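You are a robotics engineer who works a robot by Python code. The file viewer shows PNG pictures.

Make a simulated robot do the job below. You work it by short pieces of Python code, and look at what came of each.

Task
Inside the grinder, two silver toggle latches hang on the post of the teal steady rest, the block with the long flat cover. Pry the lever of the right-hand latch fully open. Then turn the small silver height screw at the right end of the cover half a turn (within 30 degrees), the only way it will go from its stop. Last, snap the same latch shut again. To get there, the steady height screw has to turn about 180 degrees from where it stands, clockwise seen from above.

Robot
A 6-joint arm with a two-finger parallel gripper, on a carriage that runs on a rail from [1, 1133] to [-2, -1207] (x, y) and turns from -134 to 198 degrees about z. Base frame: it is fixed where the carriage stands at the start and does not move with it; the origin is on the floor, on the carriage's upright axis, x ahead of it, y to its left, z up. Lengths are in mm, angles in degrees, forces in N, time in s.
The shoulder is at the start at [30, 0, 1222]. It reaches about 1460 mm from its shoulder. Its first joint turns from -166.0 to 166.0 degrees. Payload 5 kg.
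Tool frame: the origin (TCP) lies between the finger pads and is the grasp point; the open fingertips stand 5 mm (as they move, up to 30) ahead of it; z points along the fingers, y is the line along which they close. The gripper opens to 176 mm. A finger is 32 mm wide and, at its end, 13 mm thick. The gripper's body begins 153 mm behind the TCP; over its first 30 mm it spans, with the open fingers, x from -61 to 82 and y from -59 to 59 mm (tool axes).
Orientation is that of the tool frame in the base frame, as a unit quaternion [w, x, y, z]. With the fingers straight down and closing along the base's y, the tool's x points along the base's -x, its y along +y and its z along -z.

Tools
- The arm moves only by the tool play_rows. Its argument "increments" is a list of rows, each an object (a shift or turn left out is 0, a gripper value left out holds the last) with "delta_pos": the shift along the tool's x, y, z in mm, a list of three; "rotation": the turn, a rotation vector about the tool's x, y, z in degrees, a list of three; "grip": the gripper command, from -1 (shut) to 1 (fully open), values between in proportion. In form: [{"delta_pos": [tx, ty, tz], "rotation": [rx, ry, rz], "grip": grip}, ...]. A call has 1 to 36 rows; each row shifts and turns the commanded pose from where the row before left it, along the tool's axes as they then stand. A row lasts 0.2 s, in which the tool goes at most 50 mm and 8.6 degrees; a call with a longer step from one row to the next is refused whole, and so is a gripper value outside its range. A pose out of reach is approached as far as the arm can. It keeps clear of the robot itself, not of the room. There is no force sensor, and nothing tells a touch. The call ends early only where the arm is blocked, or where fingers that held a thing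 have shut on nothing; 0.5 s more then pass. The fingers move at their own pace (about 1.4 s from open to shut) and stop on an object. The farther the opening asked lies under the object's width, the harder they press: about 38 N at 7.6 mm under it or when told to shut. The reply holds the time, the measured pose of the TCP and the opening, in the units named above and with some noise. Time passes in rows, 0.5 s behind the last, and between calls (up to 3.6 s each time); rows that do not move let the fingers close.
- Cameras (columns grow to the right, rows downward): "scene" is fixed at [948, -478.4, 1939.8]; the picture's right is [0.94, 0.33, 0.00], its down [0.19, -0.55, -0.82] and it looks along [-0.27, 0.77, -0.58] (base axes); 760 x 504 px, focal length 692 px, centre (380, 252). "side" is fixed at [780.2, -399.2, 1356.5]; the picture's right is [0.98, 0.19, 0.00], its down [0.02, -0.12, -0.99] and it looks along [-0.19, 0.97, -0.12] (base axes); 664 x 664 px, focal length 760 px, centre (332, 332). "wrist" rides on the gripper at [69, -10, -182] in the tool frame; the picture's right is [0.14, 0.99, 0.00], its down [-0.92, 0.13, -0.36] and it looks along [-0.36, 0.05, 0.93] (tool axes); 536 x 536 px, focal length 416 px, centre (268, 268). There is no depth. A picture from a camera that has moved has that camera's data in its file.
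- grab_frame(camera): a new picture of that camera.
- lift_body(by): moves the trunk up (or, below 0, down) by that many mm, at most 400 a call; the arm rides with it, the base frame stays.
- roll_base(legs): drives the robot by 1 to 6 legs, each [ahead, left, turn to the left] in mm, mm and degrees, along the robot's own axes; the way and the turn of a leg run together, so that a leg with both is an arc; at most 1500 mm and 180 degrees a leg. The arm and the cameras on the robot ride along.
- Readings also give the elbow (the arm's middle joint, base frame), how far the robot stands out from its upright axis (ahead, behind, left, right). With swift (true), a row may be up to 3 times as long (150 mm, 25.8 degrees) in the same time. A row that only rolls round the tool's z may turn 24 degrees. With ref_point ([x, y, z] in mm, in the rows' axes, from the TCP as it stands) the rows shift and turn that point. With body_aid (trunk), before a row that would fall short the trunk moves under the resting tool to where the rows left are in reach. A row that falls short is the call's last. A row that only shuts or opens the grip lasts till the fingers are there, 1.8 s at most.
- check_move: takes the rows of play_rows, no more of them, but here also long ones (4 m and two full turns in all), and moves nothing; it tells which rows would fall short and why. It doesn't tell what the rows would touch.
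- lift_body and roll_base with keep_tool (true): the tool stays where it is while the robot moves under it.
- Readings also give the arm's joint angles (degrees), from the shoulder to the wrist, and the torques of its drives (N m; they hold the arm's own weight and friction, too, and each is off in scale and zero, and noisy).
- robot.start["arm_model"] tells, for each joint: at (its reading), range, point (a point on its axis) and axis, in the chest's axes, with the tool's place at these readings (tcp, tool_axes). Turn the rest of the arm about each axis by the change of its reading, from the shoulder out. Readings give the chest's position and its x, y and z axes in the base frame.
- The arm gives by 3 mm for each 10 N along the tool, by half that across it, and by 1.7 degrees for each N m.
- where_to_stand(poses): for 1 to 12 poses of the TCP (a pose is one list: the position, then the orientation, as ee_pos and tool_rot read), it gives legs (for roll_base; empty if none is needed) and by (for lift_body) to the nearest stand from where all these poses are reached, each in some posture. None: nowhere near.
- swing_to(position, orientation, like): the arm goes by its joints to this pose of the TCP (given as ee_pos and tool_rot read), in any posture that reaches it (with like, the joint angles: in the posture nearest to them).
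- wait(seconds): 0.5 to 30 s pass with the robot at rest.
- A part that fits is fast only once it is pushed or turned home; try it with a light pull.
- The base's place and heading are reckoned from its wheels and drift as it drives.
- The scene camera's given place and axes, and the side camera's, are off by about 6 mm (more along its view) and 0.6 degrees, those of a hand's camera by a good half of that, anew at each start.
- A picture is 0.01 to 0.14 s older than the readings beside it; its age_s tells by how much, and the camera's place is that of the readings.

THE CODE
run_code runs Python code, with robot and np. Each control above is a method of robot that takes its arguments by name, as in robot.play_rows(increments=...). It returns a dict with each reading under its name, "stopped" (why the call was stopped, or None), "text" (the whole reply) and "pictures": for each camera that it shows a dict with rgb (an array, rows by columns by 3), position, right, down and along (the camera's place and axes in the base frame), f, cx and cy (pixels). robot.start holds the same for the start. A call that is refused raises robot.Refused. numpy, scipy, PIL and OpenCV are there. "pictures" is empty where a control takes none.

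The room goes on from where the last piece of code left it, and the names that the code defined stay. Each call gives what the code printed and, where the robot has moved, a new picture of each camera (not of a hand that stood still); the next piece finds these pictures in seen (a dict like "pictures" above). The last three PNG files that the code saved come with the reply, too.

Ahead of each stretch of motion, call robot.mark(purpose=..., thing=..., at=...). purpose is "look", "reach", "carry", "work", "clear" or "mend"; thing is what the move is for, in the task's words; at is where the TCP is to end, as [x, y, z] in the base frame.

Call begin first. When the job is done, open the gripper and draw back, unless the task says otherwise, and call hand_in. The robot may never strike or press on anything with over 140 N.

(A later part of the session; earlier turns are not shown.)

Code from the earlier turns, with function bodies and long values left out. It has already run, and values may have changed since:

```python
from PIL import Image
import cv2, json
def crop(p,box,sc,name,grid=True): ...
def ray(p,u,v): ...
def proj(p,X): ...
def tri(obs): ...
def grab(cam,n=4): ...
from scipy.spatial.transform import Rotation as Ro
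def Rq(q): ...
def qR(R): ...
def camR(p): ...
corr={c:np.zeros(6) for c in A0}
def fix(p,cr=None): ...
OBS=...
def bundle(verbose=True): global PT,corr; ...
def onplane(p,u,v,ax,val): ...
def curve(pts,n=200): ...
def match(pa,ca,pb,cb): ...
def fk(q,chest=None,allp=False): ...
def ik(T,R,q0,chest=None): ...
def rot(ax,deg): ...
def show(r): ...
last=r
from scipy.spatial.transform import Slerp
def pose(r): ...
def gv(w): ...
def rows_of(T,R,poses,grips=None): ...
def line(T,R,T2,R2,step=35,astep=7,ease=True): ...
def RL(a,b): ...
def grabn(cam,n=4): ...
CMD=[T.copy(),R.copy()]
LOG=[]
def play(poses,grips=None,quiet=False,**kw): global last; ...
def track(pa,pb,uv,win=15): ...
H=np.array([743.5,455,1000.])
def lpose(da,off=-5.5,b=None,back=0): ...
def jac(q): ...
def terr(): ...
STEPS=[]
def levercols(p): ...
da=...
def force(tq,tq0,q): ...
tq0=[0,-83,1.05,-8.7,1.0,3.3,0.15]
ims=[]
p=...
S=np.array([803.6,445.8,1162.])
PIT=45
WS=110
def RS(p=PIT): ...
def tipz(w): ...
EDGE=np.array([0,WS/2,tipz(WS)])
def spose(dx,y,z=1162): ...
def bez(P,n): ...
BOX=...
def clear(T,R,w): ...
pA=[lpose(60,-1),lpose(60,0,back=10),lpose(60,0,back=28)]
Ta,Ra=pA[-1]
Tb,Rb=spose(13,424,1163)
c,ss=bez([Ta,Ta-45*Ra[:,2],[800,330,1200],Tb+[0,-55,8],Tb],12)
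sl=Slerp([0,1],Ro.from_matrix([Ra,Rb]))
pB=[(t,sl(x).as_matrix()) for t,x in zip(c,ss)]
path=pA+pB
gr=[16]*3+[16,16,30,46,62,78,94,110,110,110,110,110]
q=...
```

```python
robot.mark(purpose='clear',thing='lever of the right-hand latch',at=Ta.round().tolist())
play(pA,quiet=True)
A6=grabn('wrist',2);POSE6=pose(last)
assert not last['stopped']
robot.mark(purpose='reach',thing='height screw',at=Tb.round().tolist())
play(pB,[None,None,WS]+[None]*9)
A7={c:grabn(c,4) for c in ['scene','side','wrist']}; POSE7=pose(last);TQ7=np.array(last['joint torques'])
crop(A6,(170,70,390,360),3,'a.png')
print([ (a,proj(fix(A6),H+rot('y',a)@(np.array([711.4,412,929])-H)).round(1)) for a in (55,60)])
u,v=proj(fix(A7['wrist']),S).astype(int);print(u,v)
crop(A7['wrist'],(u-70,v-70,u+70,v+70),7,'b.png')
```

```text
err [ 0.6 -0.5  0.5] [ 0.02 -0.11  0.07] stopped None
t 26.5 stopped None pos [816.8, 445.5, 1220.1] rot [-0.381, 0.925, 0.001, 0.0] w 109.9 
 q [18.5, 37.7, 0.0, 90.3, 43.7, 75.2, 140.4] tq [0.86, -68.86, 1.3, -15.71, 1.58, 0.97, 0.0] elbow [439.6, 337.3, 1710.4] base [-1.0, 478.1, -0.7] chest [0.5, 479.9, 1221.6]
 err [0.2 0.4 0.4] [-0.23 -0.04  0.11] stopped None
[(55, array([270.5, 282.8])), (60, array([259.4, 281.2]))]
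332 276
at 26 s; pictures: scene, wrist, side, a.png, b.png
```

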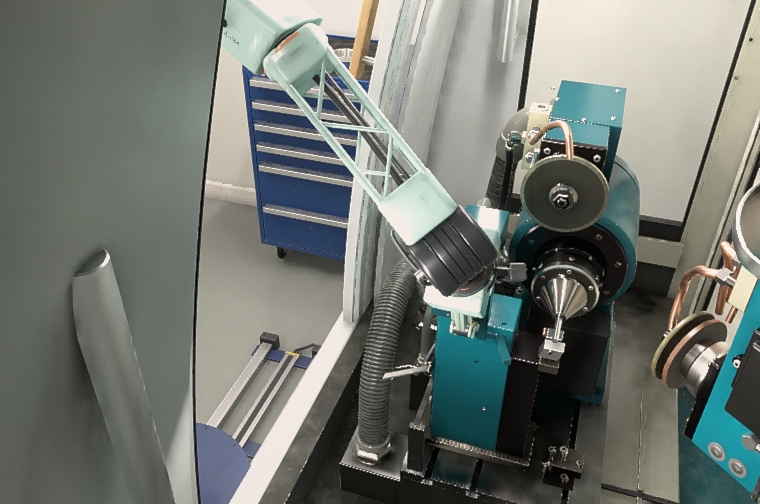

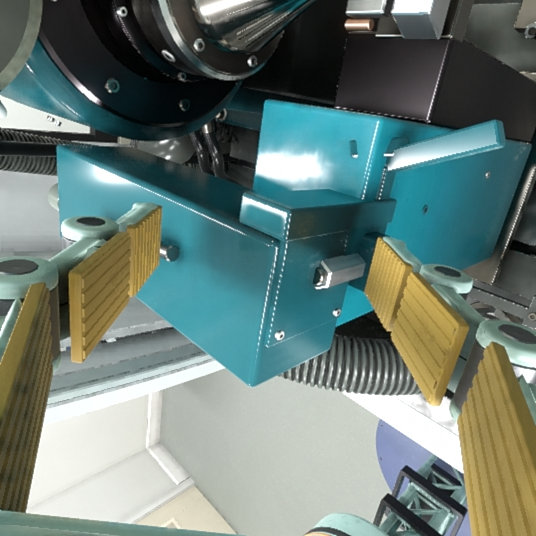

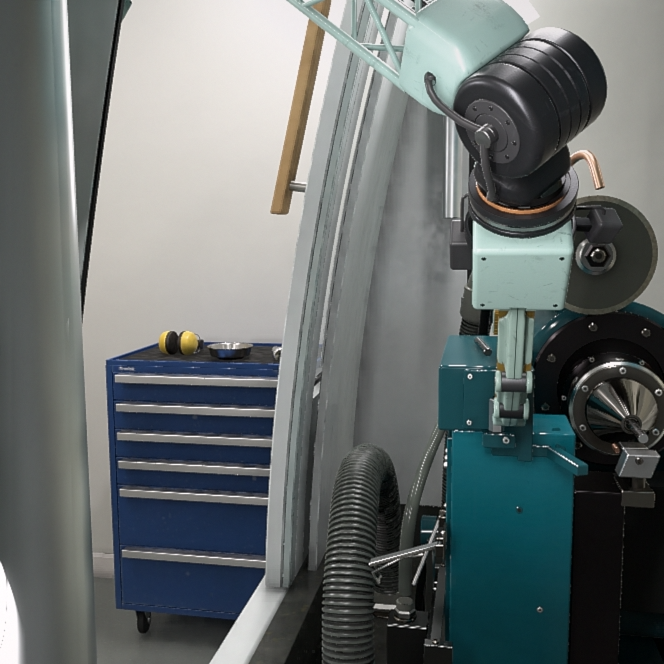

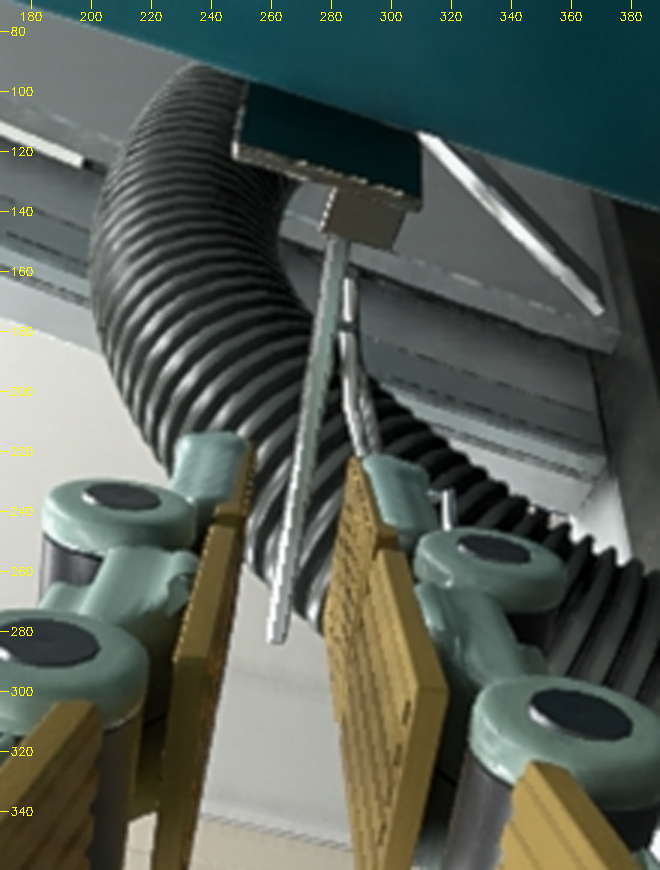

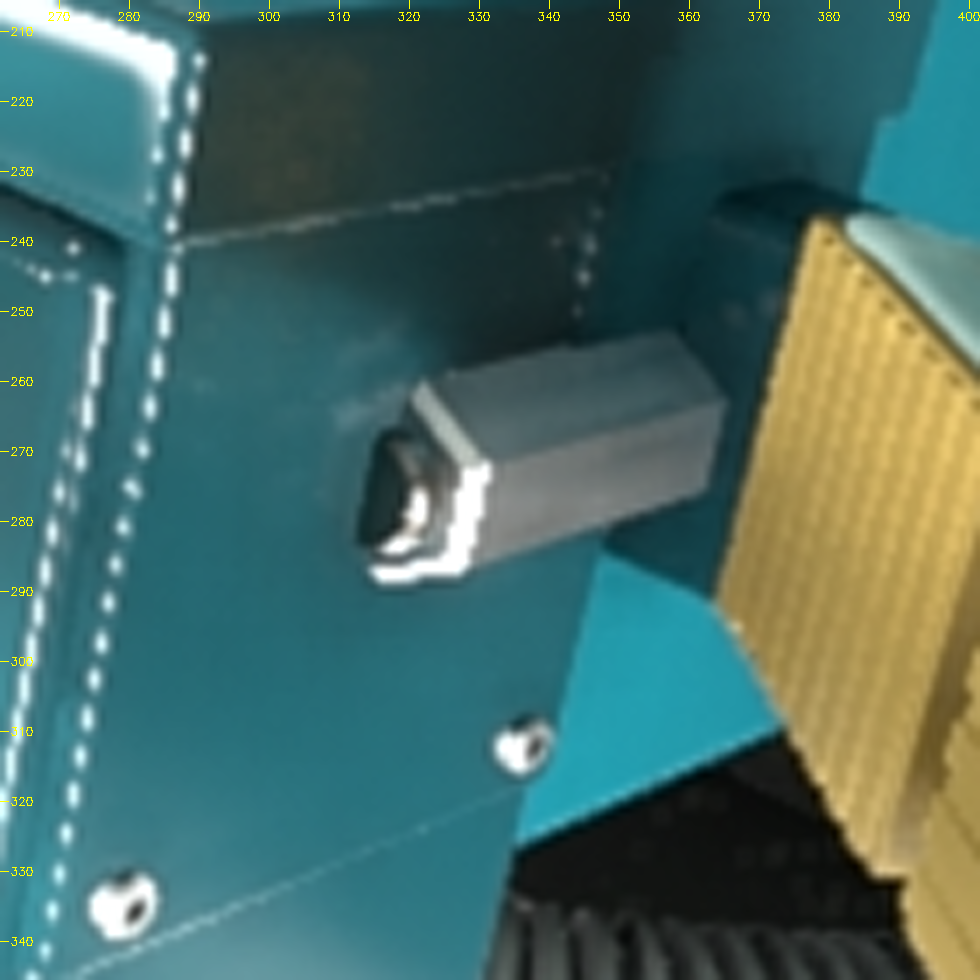

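```python
w7=A7['wrist']
OBS['bolt1'].append((w7,280.7,335.7));OBS['bolt2'].append((w7,338,312.2))
OBS['s_flt'].append((w7,328,287));OBS['s_frt'].append((w7,331.5,271.7));OBS['s_flb'].append((w7,362,275.7));OBS['s_frb'].append((w7,365.2,262.5))
bundle(False);print(corr)
for k in ['bolt1','bolt2','s_flt','s_frt','s_flb','s_frb']: print(k,PT[k].round(1),[list((proj(fix(p),PT[k])-[u,v]).round(1)) for p,u,v in OBS[k]])
fw7=fix(w7)
def totool(p,P,u,v,ax,val):
    o,d=ray(p,u,v);o=P[1].T@(o-P[0]);d=P[1].T@d;return o+d*(val-o[ax])/d[ax]
for u,v in [(377.5,236.5),(363.7,291)]:
    t=totool(fw7,POSE7,u,v,2,25);print(t.round(1),(POSE7[0]+POSE7[1]@t).round(1))
for t in [(16,55,25),(-16,55,25),(16,-55,25),(-16,-55,25),(16,66,23),(-16,66,23)]:
    X=POSE7[0]+POSE7[1]@np.array(t); print(t,proj(fw7,X).round(1),proj(fix(A7['side']),X).round(1))
crop(A7['side'],(470,370,550,460),10,'a.png')
crop(A7['side'],(355,500,465,610),8,'b.png')
```

```text
{'scene': array([ 3.14555736, -0.80758854,  4.39352517, -0.0166334 ,  0.85647227,
        0.04234151]), 'side': array([2.43953159, 8.7756748 , 0.6901399 , 0.32978192, 0.02178603,
       0.34866609]), 'wrist': array([ 0.69838242, -0.4838002 ,  1.96820072,  0.10088089,  0.13682803,
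       -0.16688419])}
bolt1 [ 775.   444.4 1199.9] [[0.3, 0.4], [0.1, 0.4], [-0.3, -0.0], [0.0, -0.2], [-0.3, 0.4]]
bolt2 [ 774.8  444.4 1147.8] [[0.3, 0.5], [0.0, 0.5], [-0.4, 0.0], [0.4, -0.2], [-0.7, 0.9]]
s_flt [ 800.7  438.1 1174.2] [[0.1, -0.2], [0.0, 0.1], [0.1, 0.2]]
s_frt [ 809.5  437.9 1174.3] [[0.2, -0.4], [0.3, 0.4], [0.0, 0.7]]
s_flb [ 800.7  438.4 1139.9] [[0.5, -0.0], [-0.1, 0.2], [-0.2, 0.4]]
s_frb [ 809.5  437.9 1140.4] [[0.3, -0.4], [-0.0, 0.2], [0.2, 0.4]]
[16.3 56.6 25. ] [ 833.2  423.  1162.5]
[-14.6  56.4  25. ] [ 802.3  423.  1162.6]
(16, 55, 25) [374.4 236.7] [523.8 414.5]
(-16, 55, 25) [360.5 293. ] [493.3 413.5]
(16, -55, 25) [159.  206.6] [521.3 334.1]
(-16, -55, 25) [156.  265.9] [493.1 333.7]
(16, 66, 23) [396.4 240.7] [524.1 422.3]
(-16, 66, 23) [381.4 297.2] [493.3 421.2]
at 26 s; pictures: a.png, b.png
```

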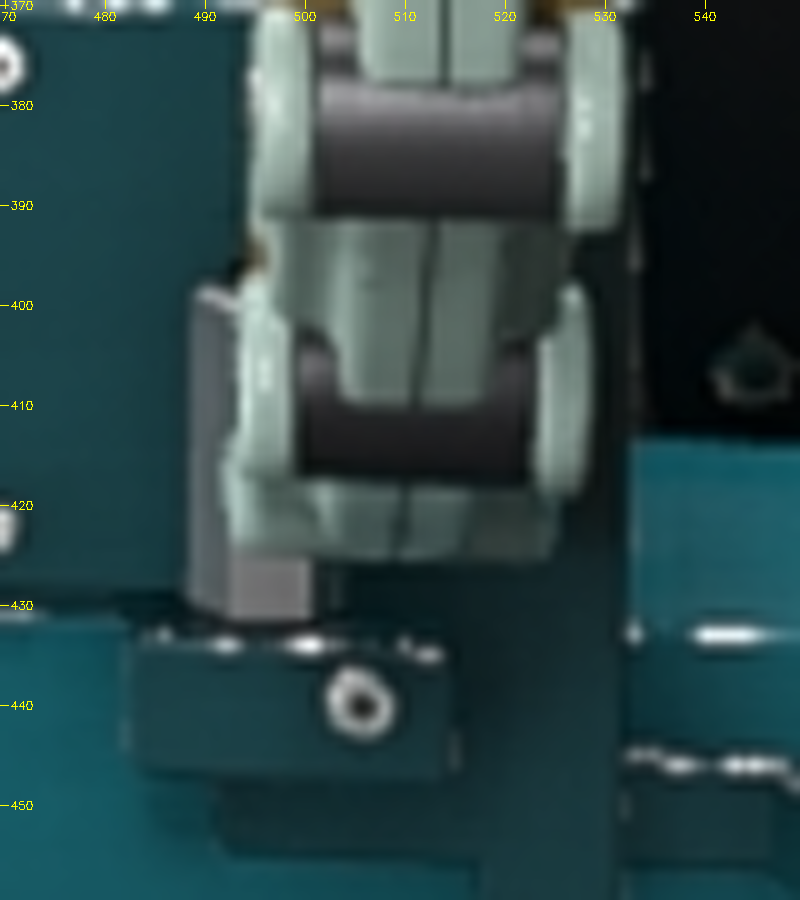

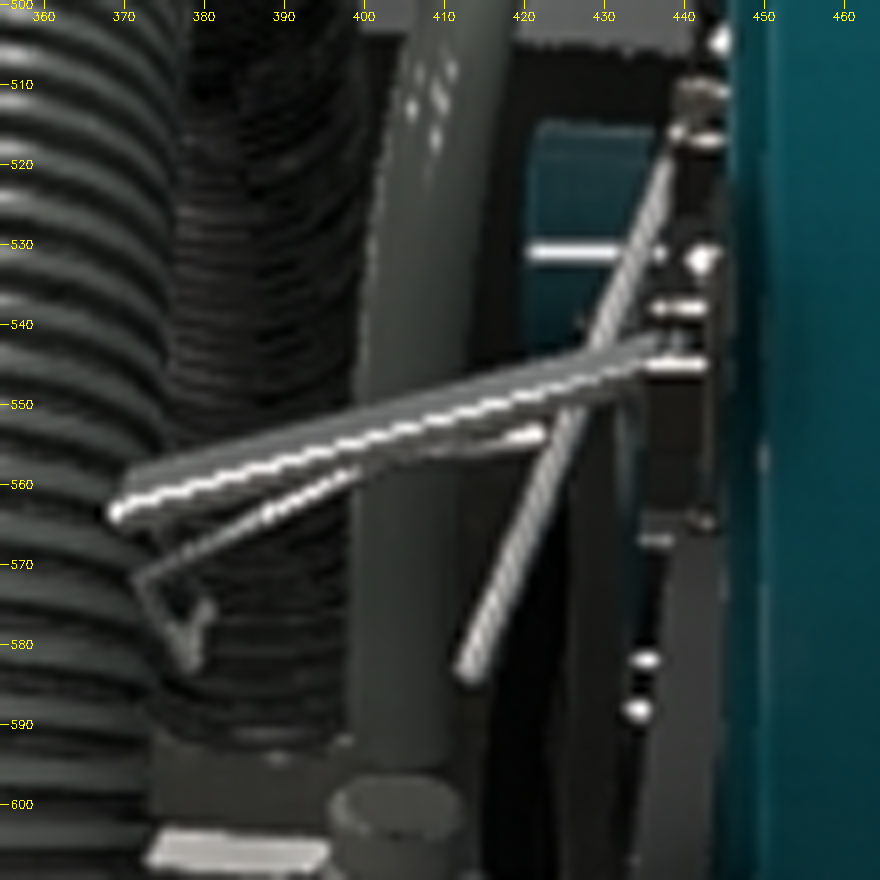

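```python
SC=np.array([805.1,445.6])
def hexview(p,ang=None,sc_=7,half=45):
    f=fix(p);u,v=proj(f,[*SC,1160]).astype(int)
    im=cv2.resize(p['rgb'][v-half:v+half,u-half:u+half],None,fx=sc_,fy=sc_,interpolation=cv2.INTER_CUBIC)
    return im
def topview(p,z=1174.5,sc_=14,half=16):
    f=fix(p);n=2*half*sc_;xs=(np.arange(n)+.5)/sc_-half
    X,Y=np.meshgrid(SC[0]+xs,SC[1]-xs);P=np.c_[X.ravel(),Y.ravel(),np.full(X.size,z)]
    uv=proj(f,P).astype(np.float32)
    return cv2.remap(p['rgb'],uv[:,0].reshape(n,n),uv[:,1].reshape(n,n),cv2.INTER_CUBIC)
SH=[('start',w7,POSE7)]
def note(lbl):
    p=grabn('wrist',3);SH.append((lbl,p,pose(last)));t,R_=pose(last)
    print(lbl,'F',force(last['joint torques'],TQ7,last['joint angles']),'edge',(t+R_@[0.8,last['grip_width']/2+1.5,25]).round(1),'w',last['grip_width'],last['joint torques'])
def sheet(items,name='a.png'):
    cols=[]
    for l,p,_ in items:
        a=cv2.resize(hexview(p),(448,448),interpolation=cv2.INTER_AREA);cv2.putText(a,str(l),(5,20),0,.7,(255,255,0),2);cols.append(np.vstack([a,topview(p)]))
    Image.fromarray(np.hstack(cols)).save(name)
robot.mark(purpose='reach',thing='height screw',at=spose(13,444,1161)[0].round().tolist())
play([spose(13,y,z) for y,z in [(431,1162.5),(437,1162),(441,1161.5),(444,1161)]]);note('press')
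sheet(SH)
```

```text
t 27.6 stopped None pos [815.9, 460.4, 1217.7] rot [-0.376, 0.927, 0.0, -0.001] w 111.5 
 q [17.2, 37.1, 0.0, 91.1, 43.6, 73.9, 141.1] tq [-8.17, -70.02, 1.12, -16.2, 4.71, 2.98, 0.17] elbow [437.2, 349.6, 1710.8] base [-1.0, 477.9, -0.8] chest [1.8, 478.5, 1222.0]
 err [-0.7 -4.7 -0. ] [-0.84  0.11  0.04] stopped None
press F [ 1.4 11.8  3.8] edge [ 816.6  436.7 1159.9] w 111.5 [-8.17, -70.02, 1.12, -16.2, 4.71, 2.98, 0.17]
at 28 s; pictures: scene, wrist, side, a.png
```

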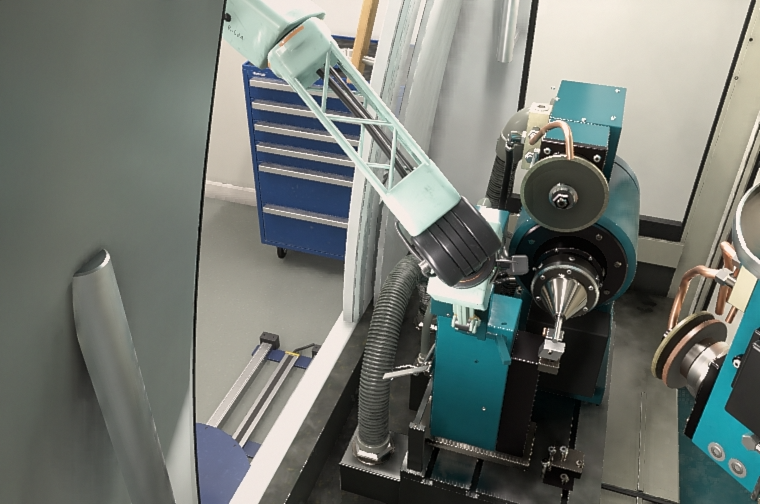

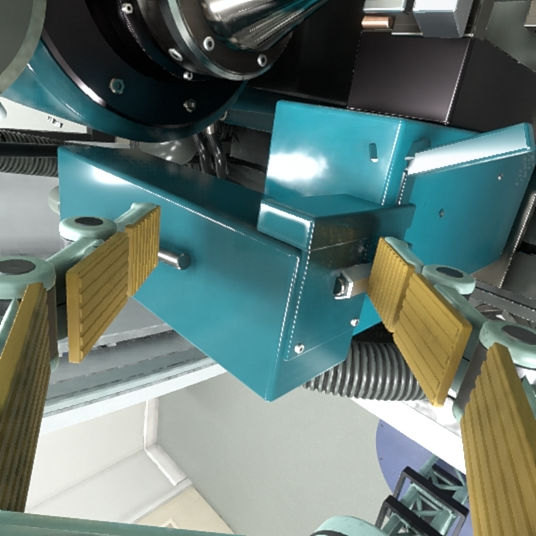

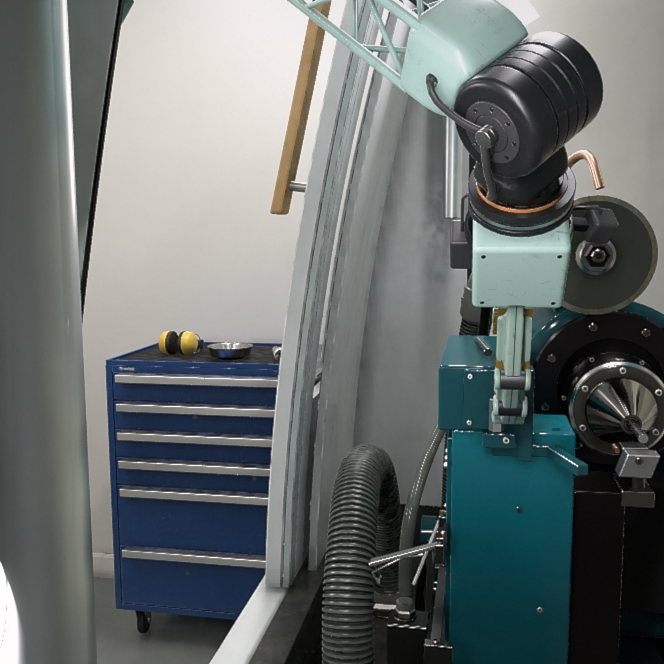

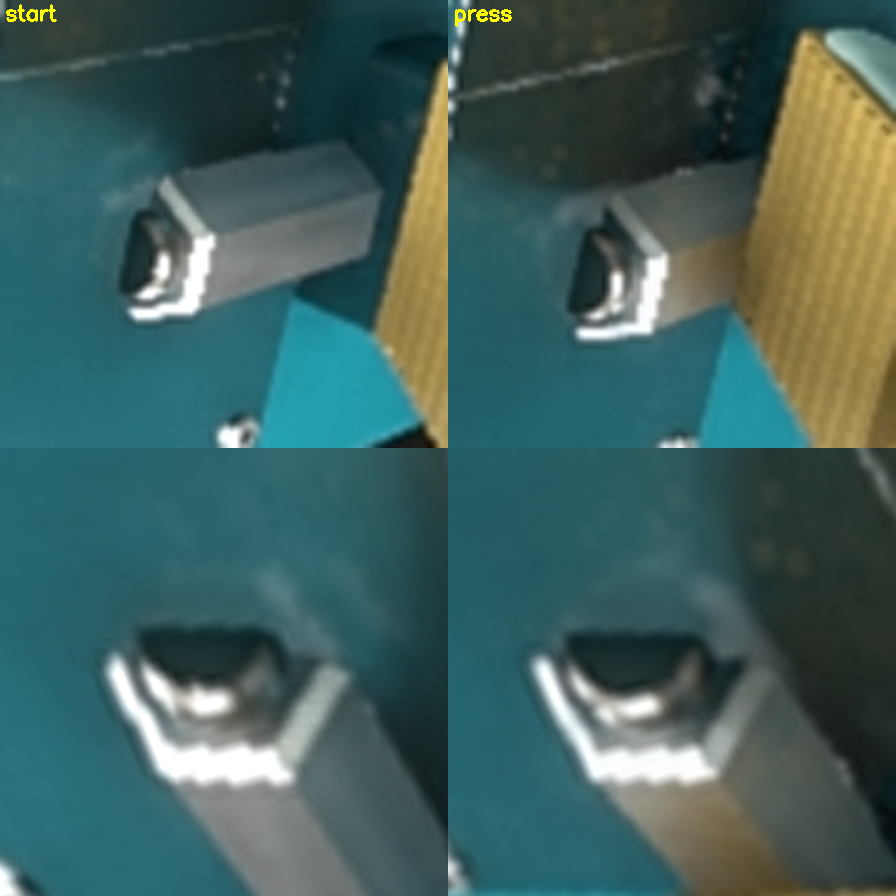

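```python
robot.mark(purpose='work',thing='height screw',at=spose(-14,445,1160.5)[0].round().tolist())
play([spose(11,444.7,1160.7),spose(9,445,1160.5)],quiet=True);note(9)
play([spose(7.2,445,1160.5),spose(5.5,445,1160.5)],quiet=True);note(5.5)
sheet(SH[-3:])
```

```text
err [ 2.9 -5.3  0.7] [-1.31 -0.9   0.37] stopped None
9 F [-6.2 14.5  1.4] edge [ 817.4  436.5 1160.2] w 111.9 [-9.91, -68.21, 0.68, -10.85, 3.39, 5.06, 0.49]
 err [ 3.4 -5.6 -0.7] [-1.31 -0.94  0.48] stopped None
5.5 F [-6.3 14.2  1.8] edge [ 814.4  436.3 1158.9] w 111.6 [-9.4, -67.16, 0.47, -11.3, 3.39, 5.17, 0.6]
at 29 s; pictures: scene, wrist, side, a.png
```

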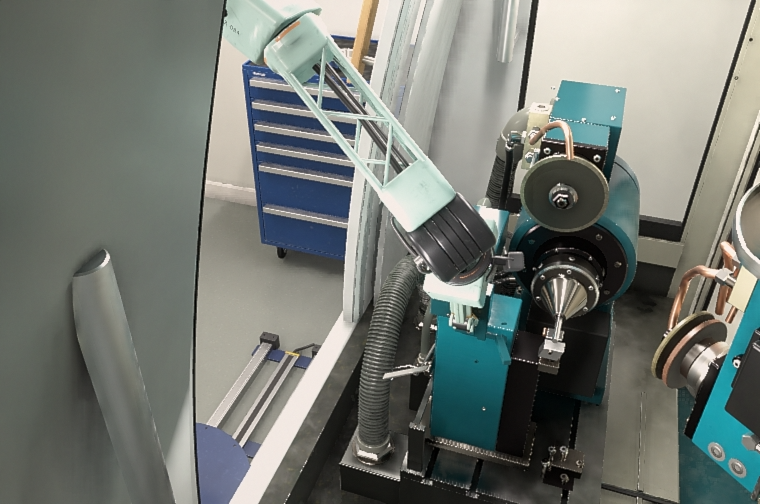

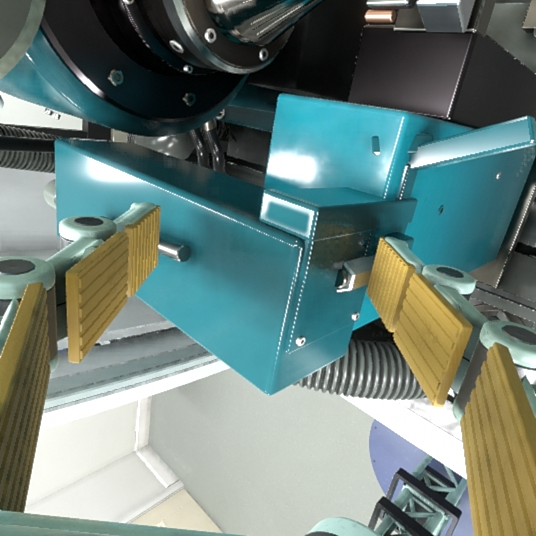

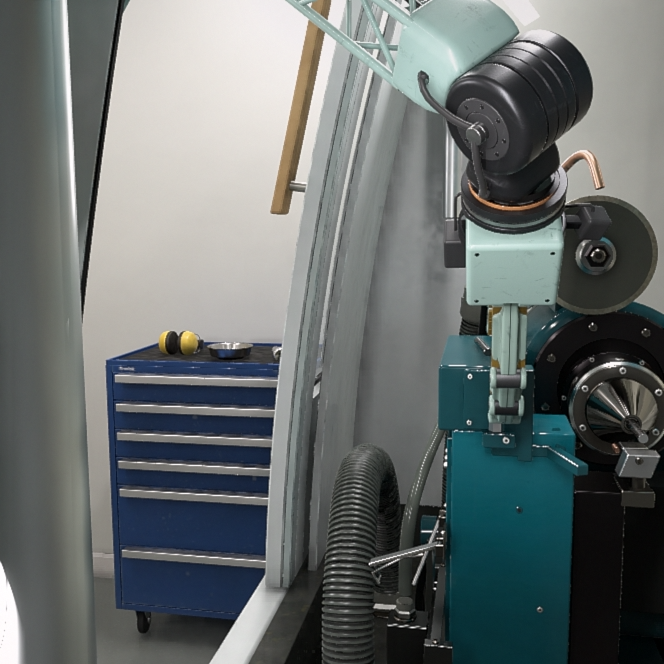

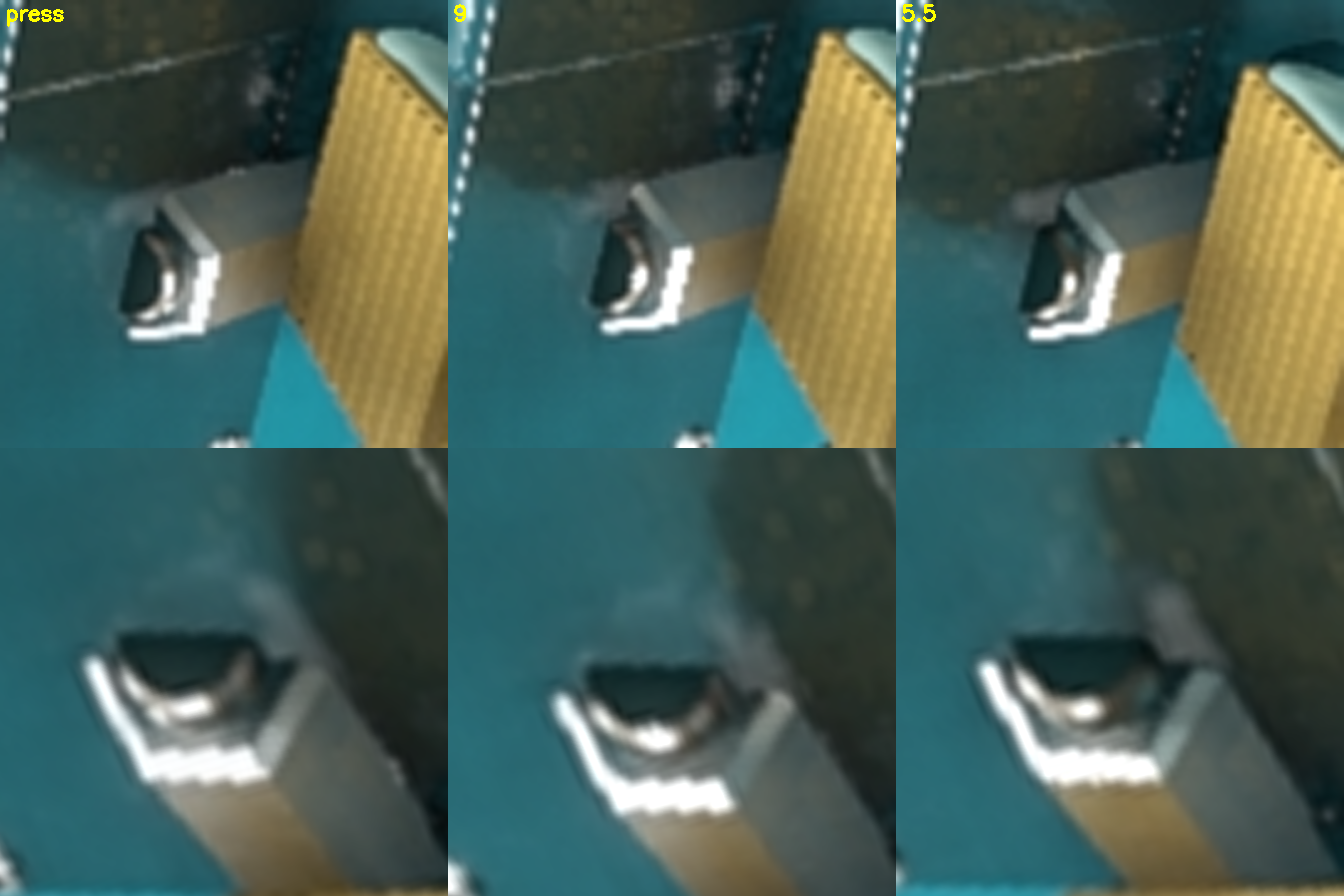

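```python
play([spose(3.5,448,1160),spose(1,451,1159.5),spose(-2,451,1159.5)],quiet=True);note(-2)
sheet(SH[-3:])
```

```text
err [ 4.4 -9.   0.1] [-2.29 -1.3   0.45] stopped None
-2 F [-11.3  24.5   1.7] edge [ 808.3  437.5 1158.7] w 112.8 [-16.75, -65.67, 0.65, -6.99, 4.39, 8.18, 0.68]
at 30 s; pictures: scene, wrist, side, a.png
```

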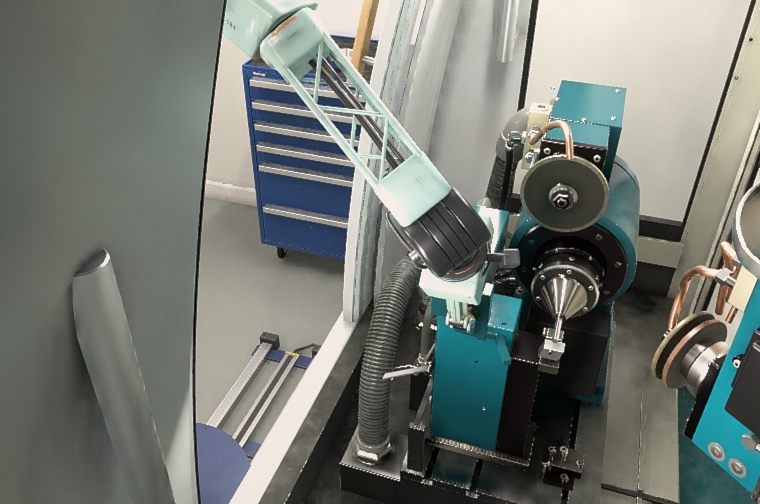

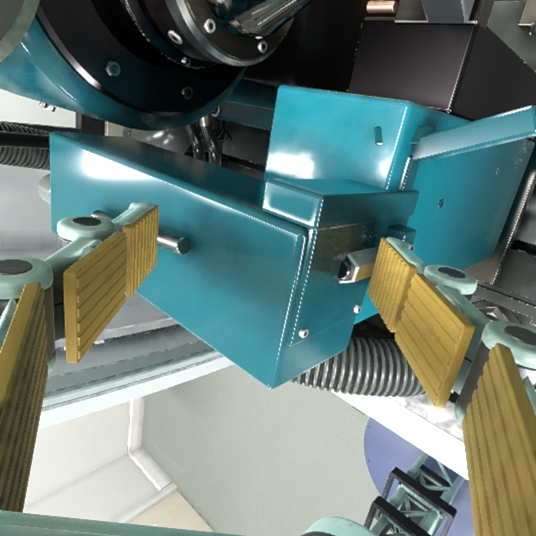

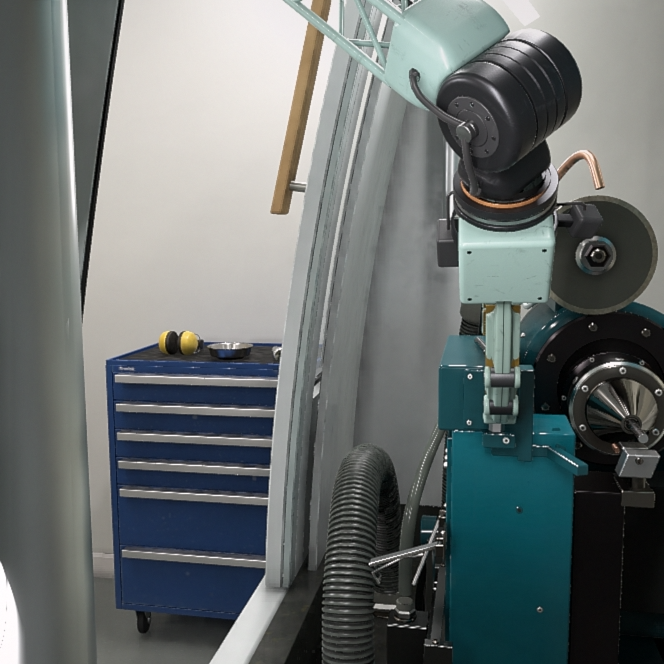

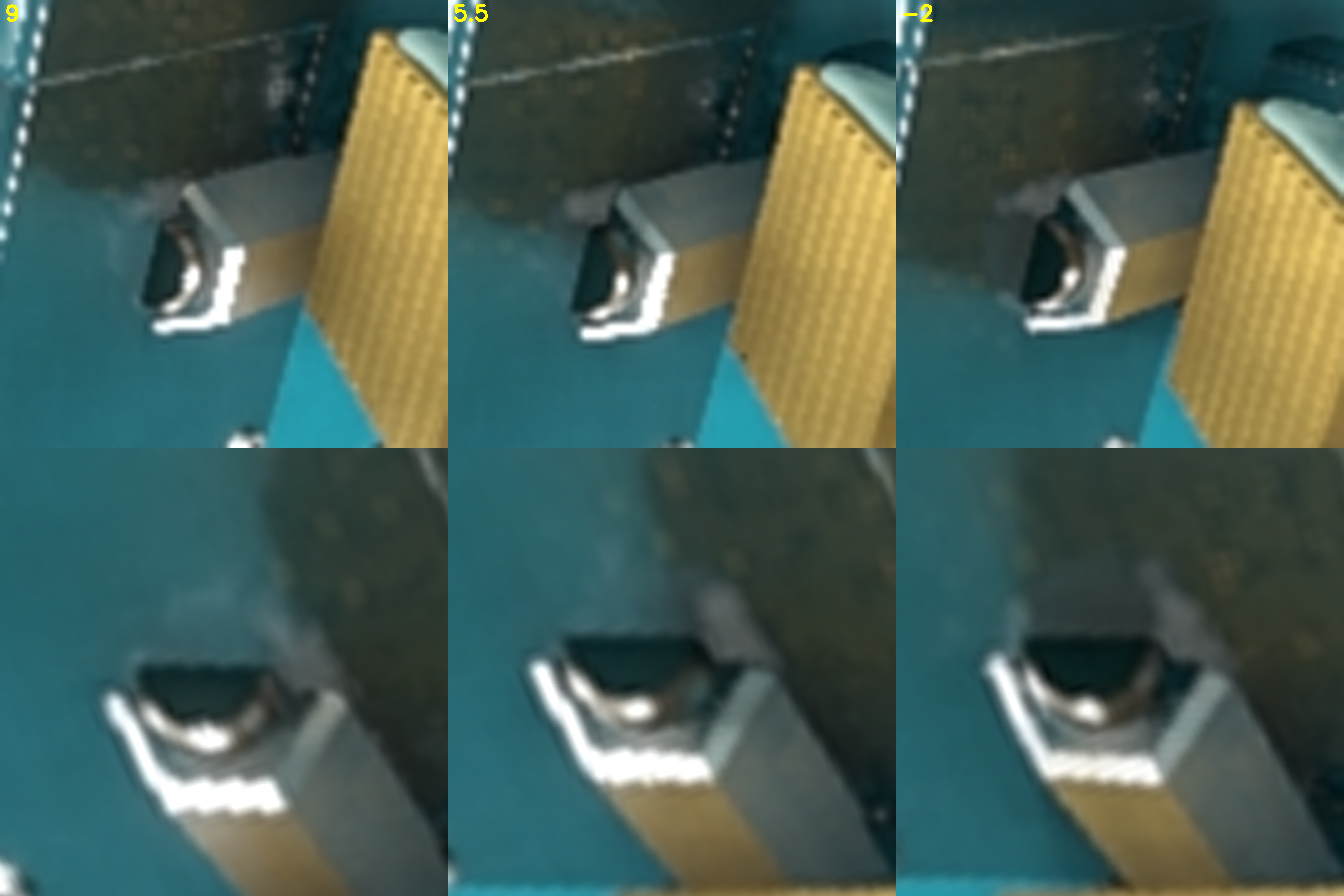

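```python
def pc(px,py): return spose(px-15.1,py+444.3,1162-0.2*max(0,py+7.5))
play([spose(-3,446,1160.3),spose(-6,443,1160.8),spose(-10,442.5,1160.9),spose(-13,442.5,1160.9),pc(0,-1.8)],quiet=True);note('0,-1.8')
play([pc(-1.2,-1.6),pc(-2.4,-1.4)],quiet=True);note('-2.4,-1.4')
sheet(SH[-3:])
```

```text
err [ 3.1 -2.7  0. ] [-1.06 -0.79 -0.2 ] stopped None
0,-1.8 F [-5.2 10.8  0.2] edge [ 793.1  437.1 1159.9] w 111.4 [-6.42, -64.52, 0.89, -12.01, 2.62, 4.27, 0.31]
 err [ 2.9 -3.8  0.6] [-0.95 -0.57 -0.11] stopped None
-2.4,-1.4 F [-4.5  9.9  0.1] edge [ 790.3  436.5 1160.4] w 111.4 [-5.89, -65.51, 0.76, -12.26, 2.55, 3.85, 0.15]
at 32 s; pictures: scene, wrist, side, a.png
```

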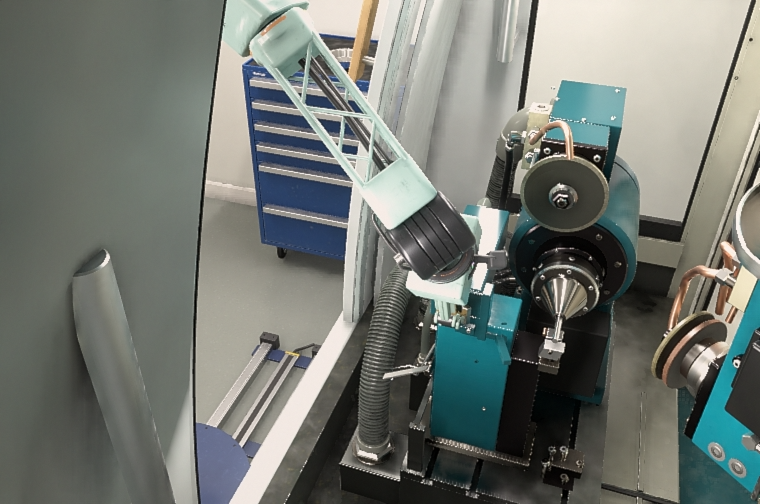

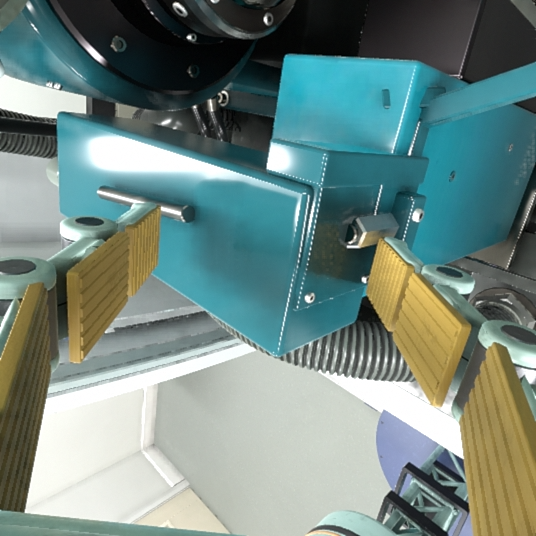

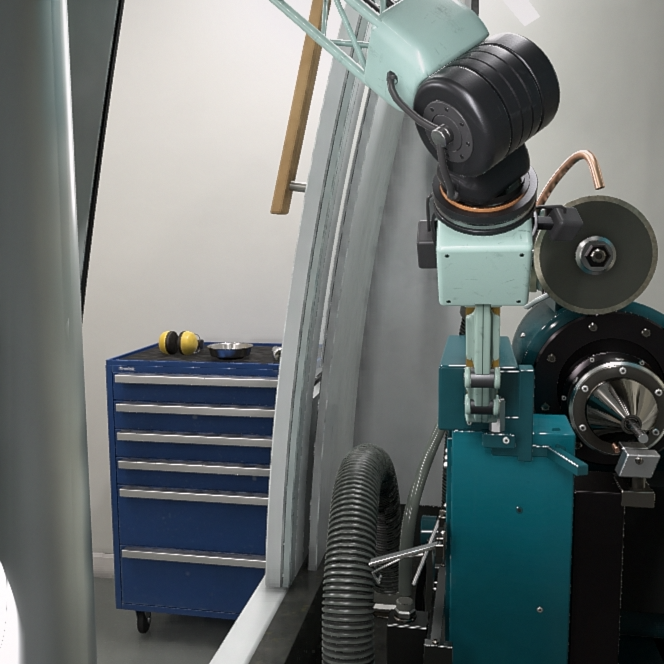

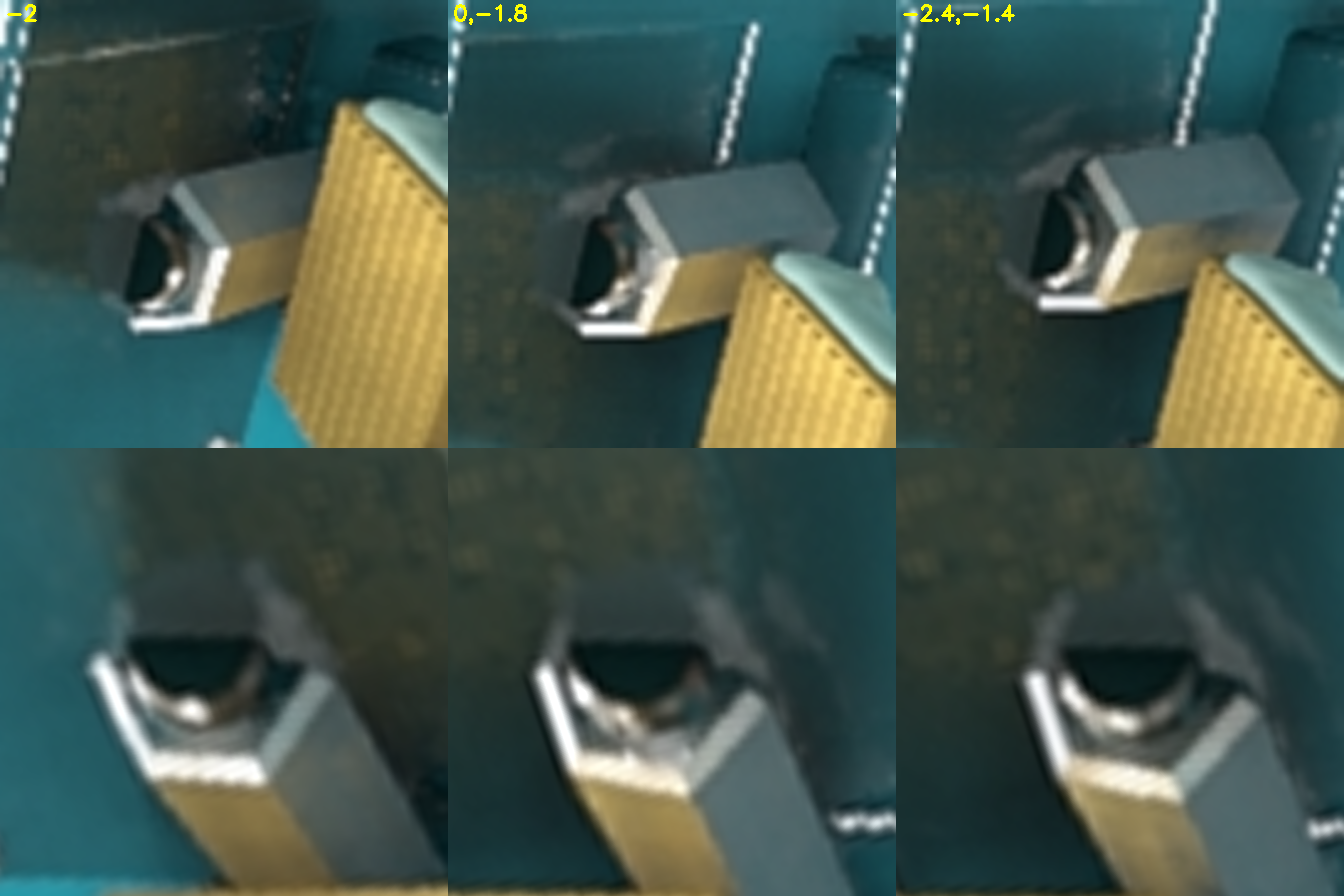

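```python
for c0,c1,r in LOG[-8:]: print(r['time_s'],(c0+c1@EDGE).round(1),force(r['joint torques'],TQ7,r['joint angles']),r['grip_width'])
print(last['text'])
pn=grabn('wrist',6);sn=grabn('side',6);scn=grabn('scene',4)
def big(p,half=32,k=11):
    u,v=proj(fix(p),[*SC,1157]).astype(int);u+=6
    im=cv2.resize(p['rgb'][v-half:v+half,u-half:u+half],None,fx=k,fy=k,interpolation=cv2.INTER_CUBIC)
    for x in range((u-half+9)//10*10,u+half,10):
        X=int((x-u+half+.5)*k);cv2.line(im,(X,0),(X,8),(255,255,0));cv2.putText(im,str(x),(X-12,20),0,.4,(255,255,0))
    for y in range((v-half+9)//10*10,v+half,10):
        Y=int((y-v+half+.5)*k);cv2.line(im,(0,Y),(8,Y),(255,255,0));cv2.putText(im,str(y),(10,Y+4),0,.4,(255,255,0))
    return im
Image.fromarray(np.vstack([np.hstack([big(SH[1][1]),big(SH[4][1])]),np.hstack([big(SH[5][1]),big(pn)])])).save('a.png')
crop(sn,(455,380,535,460),11,'b.png')
```

```text
23.6 [712.  400.  944.1] [-6.5  4.4  6.7] 15.9
26.5 [ 816.6  424.  1163. ] [0. 0. 0.] 109.9
27.6 [ 816.6  444.  1161. ] [ 1.4 11.8  3.8] 111.5
28.4 [ 812.6  445.  1160.5] [-6.2 14.5  1.4] 111.9
29.2 [ 809.1  445.  1160.5] [-6.3 14.2  1.8] 111.6
30.0 [ 801.6  451.  1159.5] [-11.3  24.5   1.7] 112.8
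31.3 [ 788.5  442.5 1160.9] [-5.2 10.8  0.2] 111.4
32.1 [ 786.1  442.9 1160.8] [-4.5  9.9  0.1] 111.4
time_s: 32.1
ee_pos: [789.0, 460.2, 1218.1]
tool_rot: [-0.375, 0.927, 0.001, 0.005]
grip_width: 111.4
joint angles: [17.9, 34.9, 0.0, 95.7, 44.1, 72.1, 138.6]
joint torques: [-5.89, -65.51, 0.76, -12.26, 2.55, 3.85, 0.15]
elbow: [421.2, 349.8, 1730.8]
joints allow a turn about the tool's z of: [30.0, -310.0]
trunk travel left (down, up): [-189.0, 161.0]
robot x, y, heading: [-1.0, 478.1, -0.7]
stands out: [876.0, 247.0, 884.0, 1917.0]
chest position: [1.9, 478.8, 1222.0]
chest axes: [[1.0, -0.0078, -0.0001], [0.0078, 1.0, 0.0004], [0.0001, -0.0004, 1.0]]
at 32 s; pictures: a.png, b.png
```

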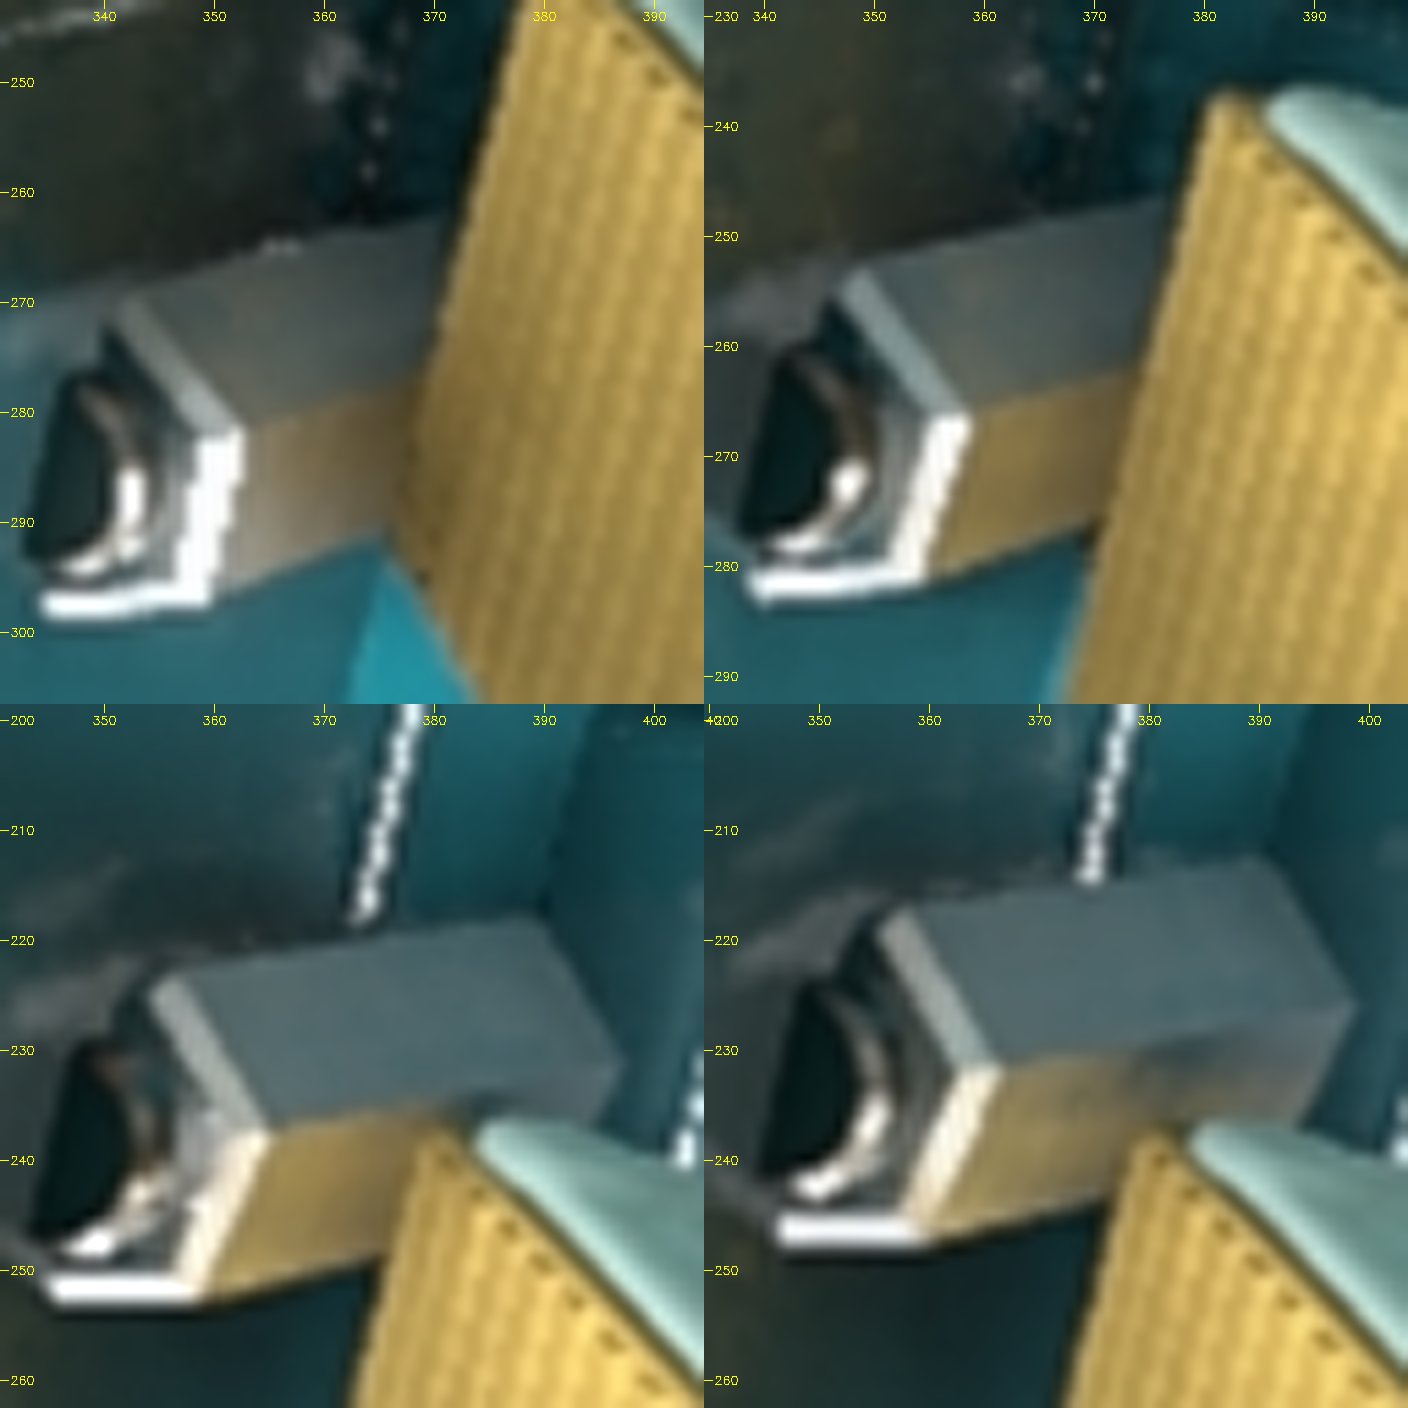

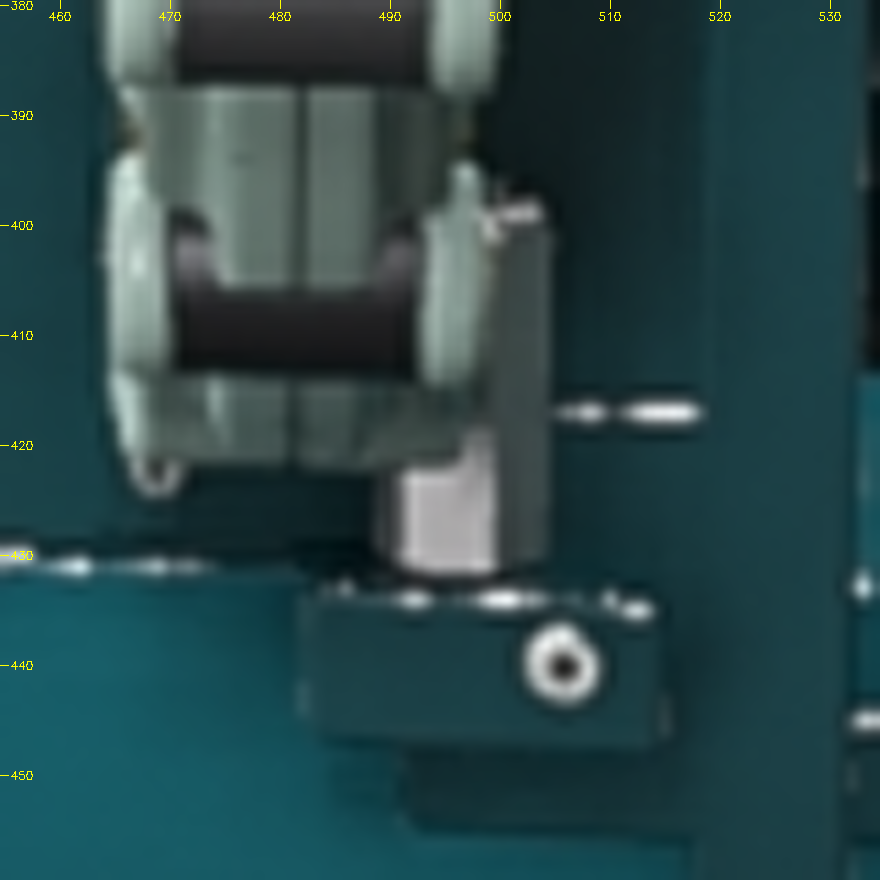

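```python
def hexang(p,A,B,C):
    f=fix(p);P=[onplane(f,*x,2,1174.3)[:2] for x in (A,B,C)];z=np.array([complex(*x) for x in P]);z-=z.mean()
    m=8.66*np.exp(-1j*np.radians([0,60,120]));m-=m.mean();k=(z*m.conj()).sum()/(abs(m)**2).sum();return round(-np.degrees(np.angle(k)),1),round(abs(k),2)
print(hexang(SH[1][1],(342.5,269),(352.7,281.7),(349.5,297.5)),hexang(SH[4][1],(349.3,252.3),(358.8,266.3),(354.5,281.3)),hexang(SH[5][1],(357,222.5),(365,237.3),(358.8,252.3)),hexang(pn,(358.5,216.8),(366.3,231.6),(360,247)))
robot.mark(purpose='mend',thing='height screw',at=spose(13,436,1162)[0].round().tolist())
play([spose(-15,436,1162),spose(-10,432.5,1162),spose(0,432,1162),spose(9,432.5,1162),spose(13,435.5,1162)],quiet=True)
robot.mark(purpose='work',thing='height screw',at=spose(-17,456,1158.7)[0].round().tolist())
play([spose(13.3,442,1161),spose(13.3,449,1159.8),spose(13,454,1159),spose(12,456,1158.7)],quiet=True);note('p12')
if not last['stopped']:
    play([spose(x,456,1158.7) for x in (10,8,6.3,4.8,3.5)],quiet=True);note('3.5')
sheet(SH[-3:])
```

```text
(-0.5, 1.01) (3.4, 0.99) (11.3, 0.99) (11.7, 1.0)
 err [ 2.5  0.1 -1.1] [-0.08 -0.09  0.21] stopped None
 err [  1.7 -13.5   2.1] [-2.91 -0.28  0.38] stopped None
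p12 F [-2.3 31.3  3.7] edge [ 818.6  437.  1159.8] w 113.9 [-22.53, -68.26, 0.65, -10.98, 8.02, 6.91, 0.51]
 err [  5.3 -12.4   1.3] [-2.91 -1.56  0.47] stopped None
3.5 F [-14.5  31.8   2.2] edge [ 815.   438.1 1159. ] w 113.9 [-22.16, -65.26, 0.88, -4.34, 5.53, 10.24, 0.95]
at 36 s; pictures: scene, wrist, side, a.png
```

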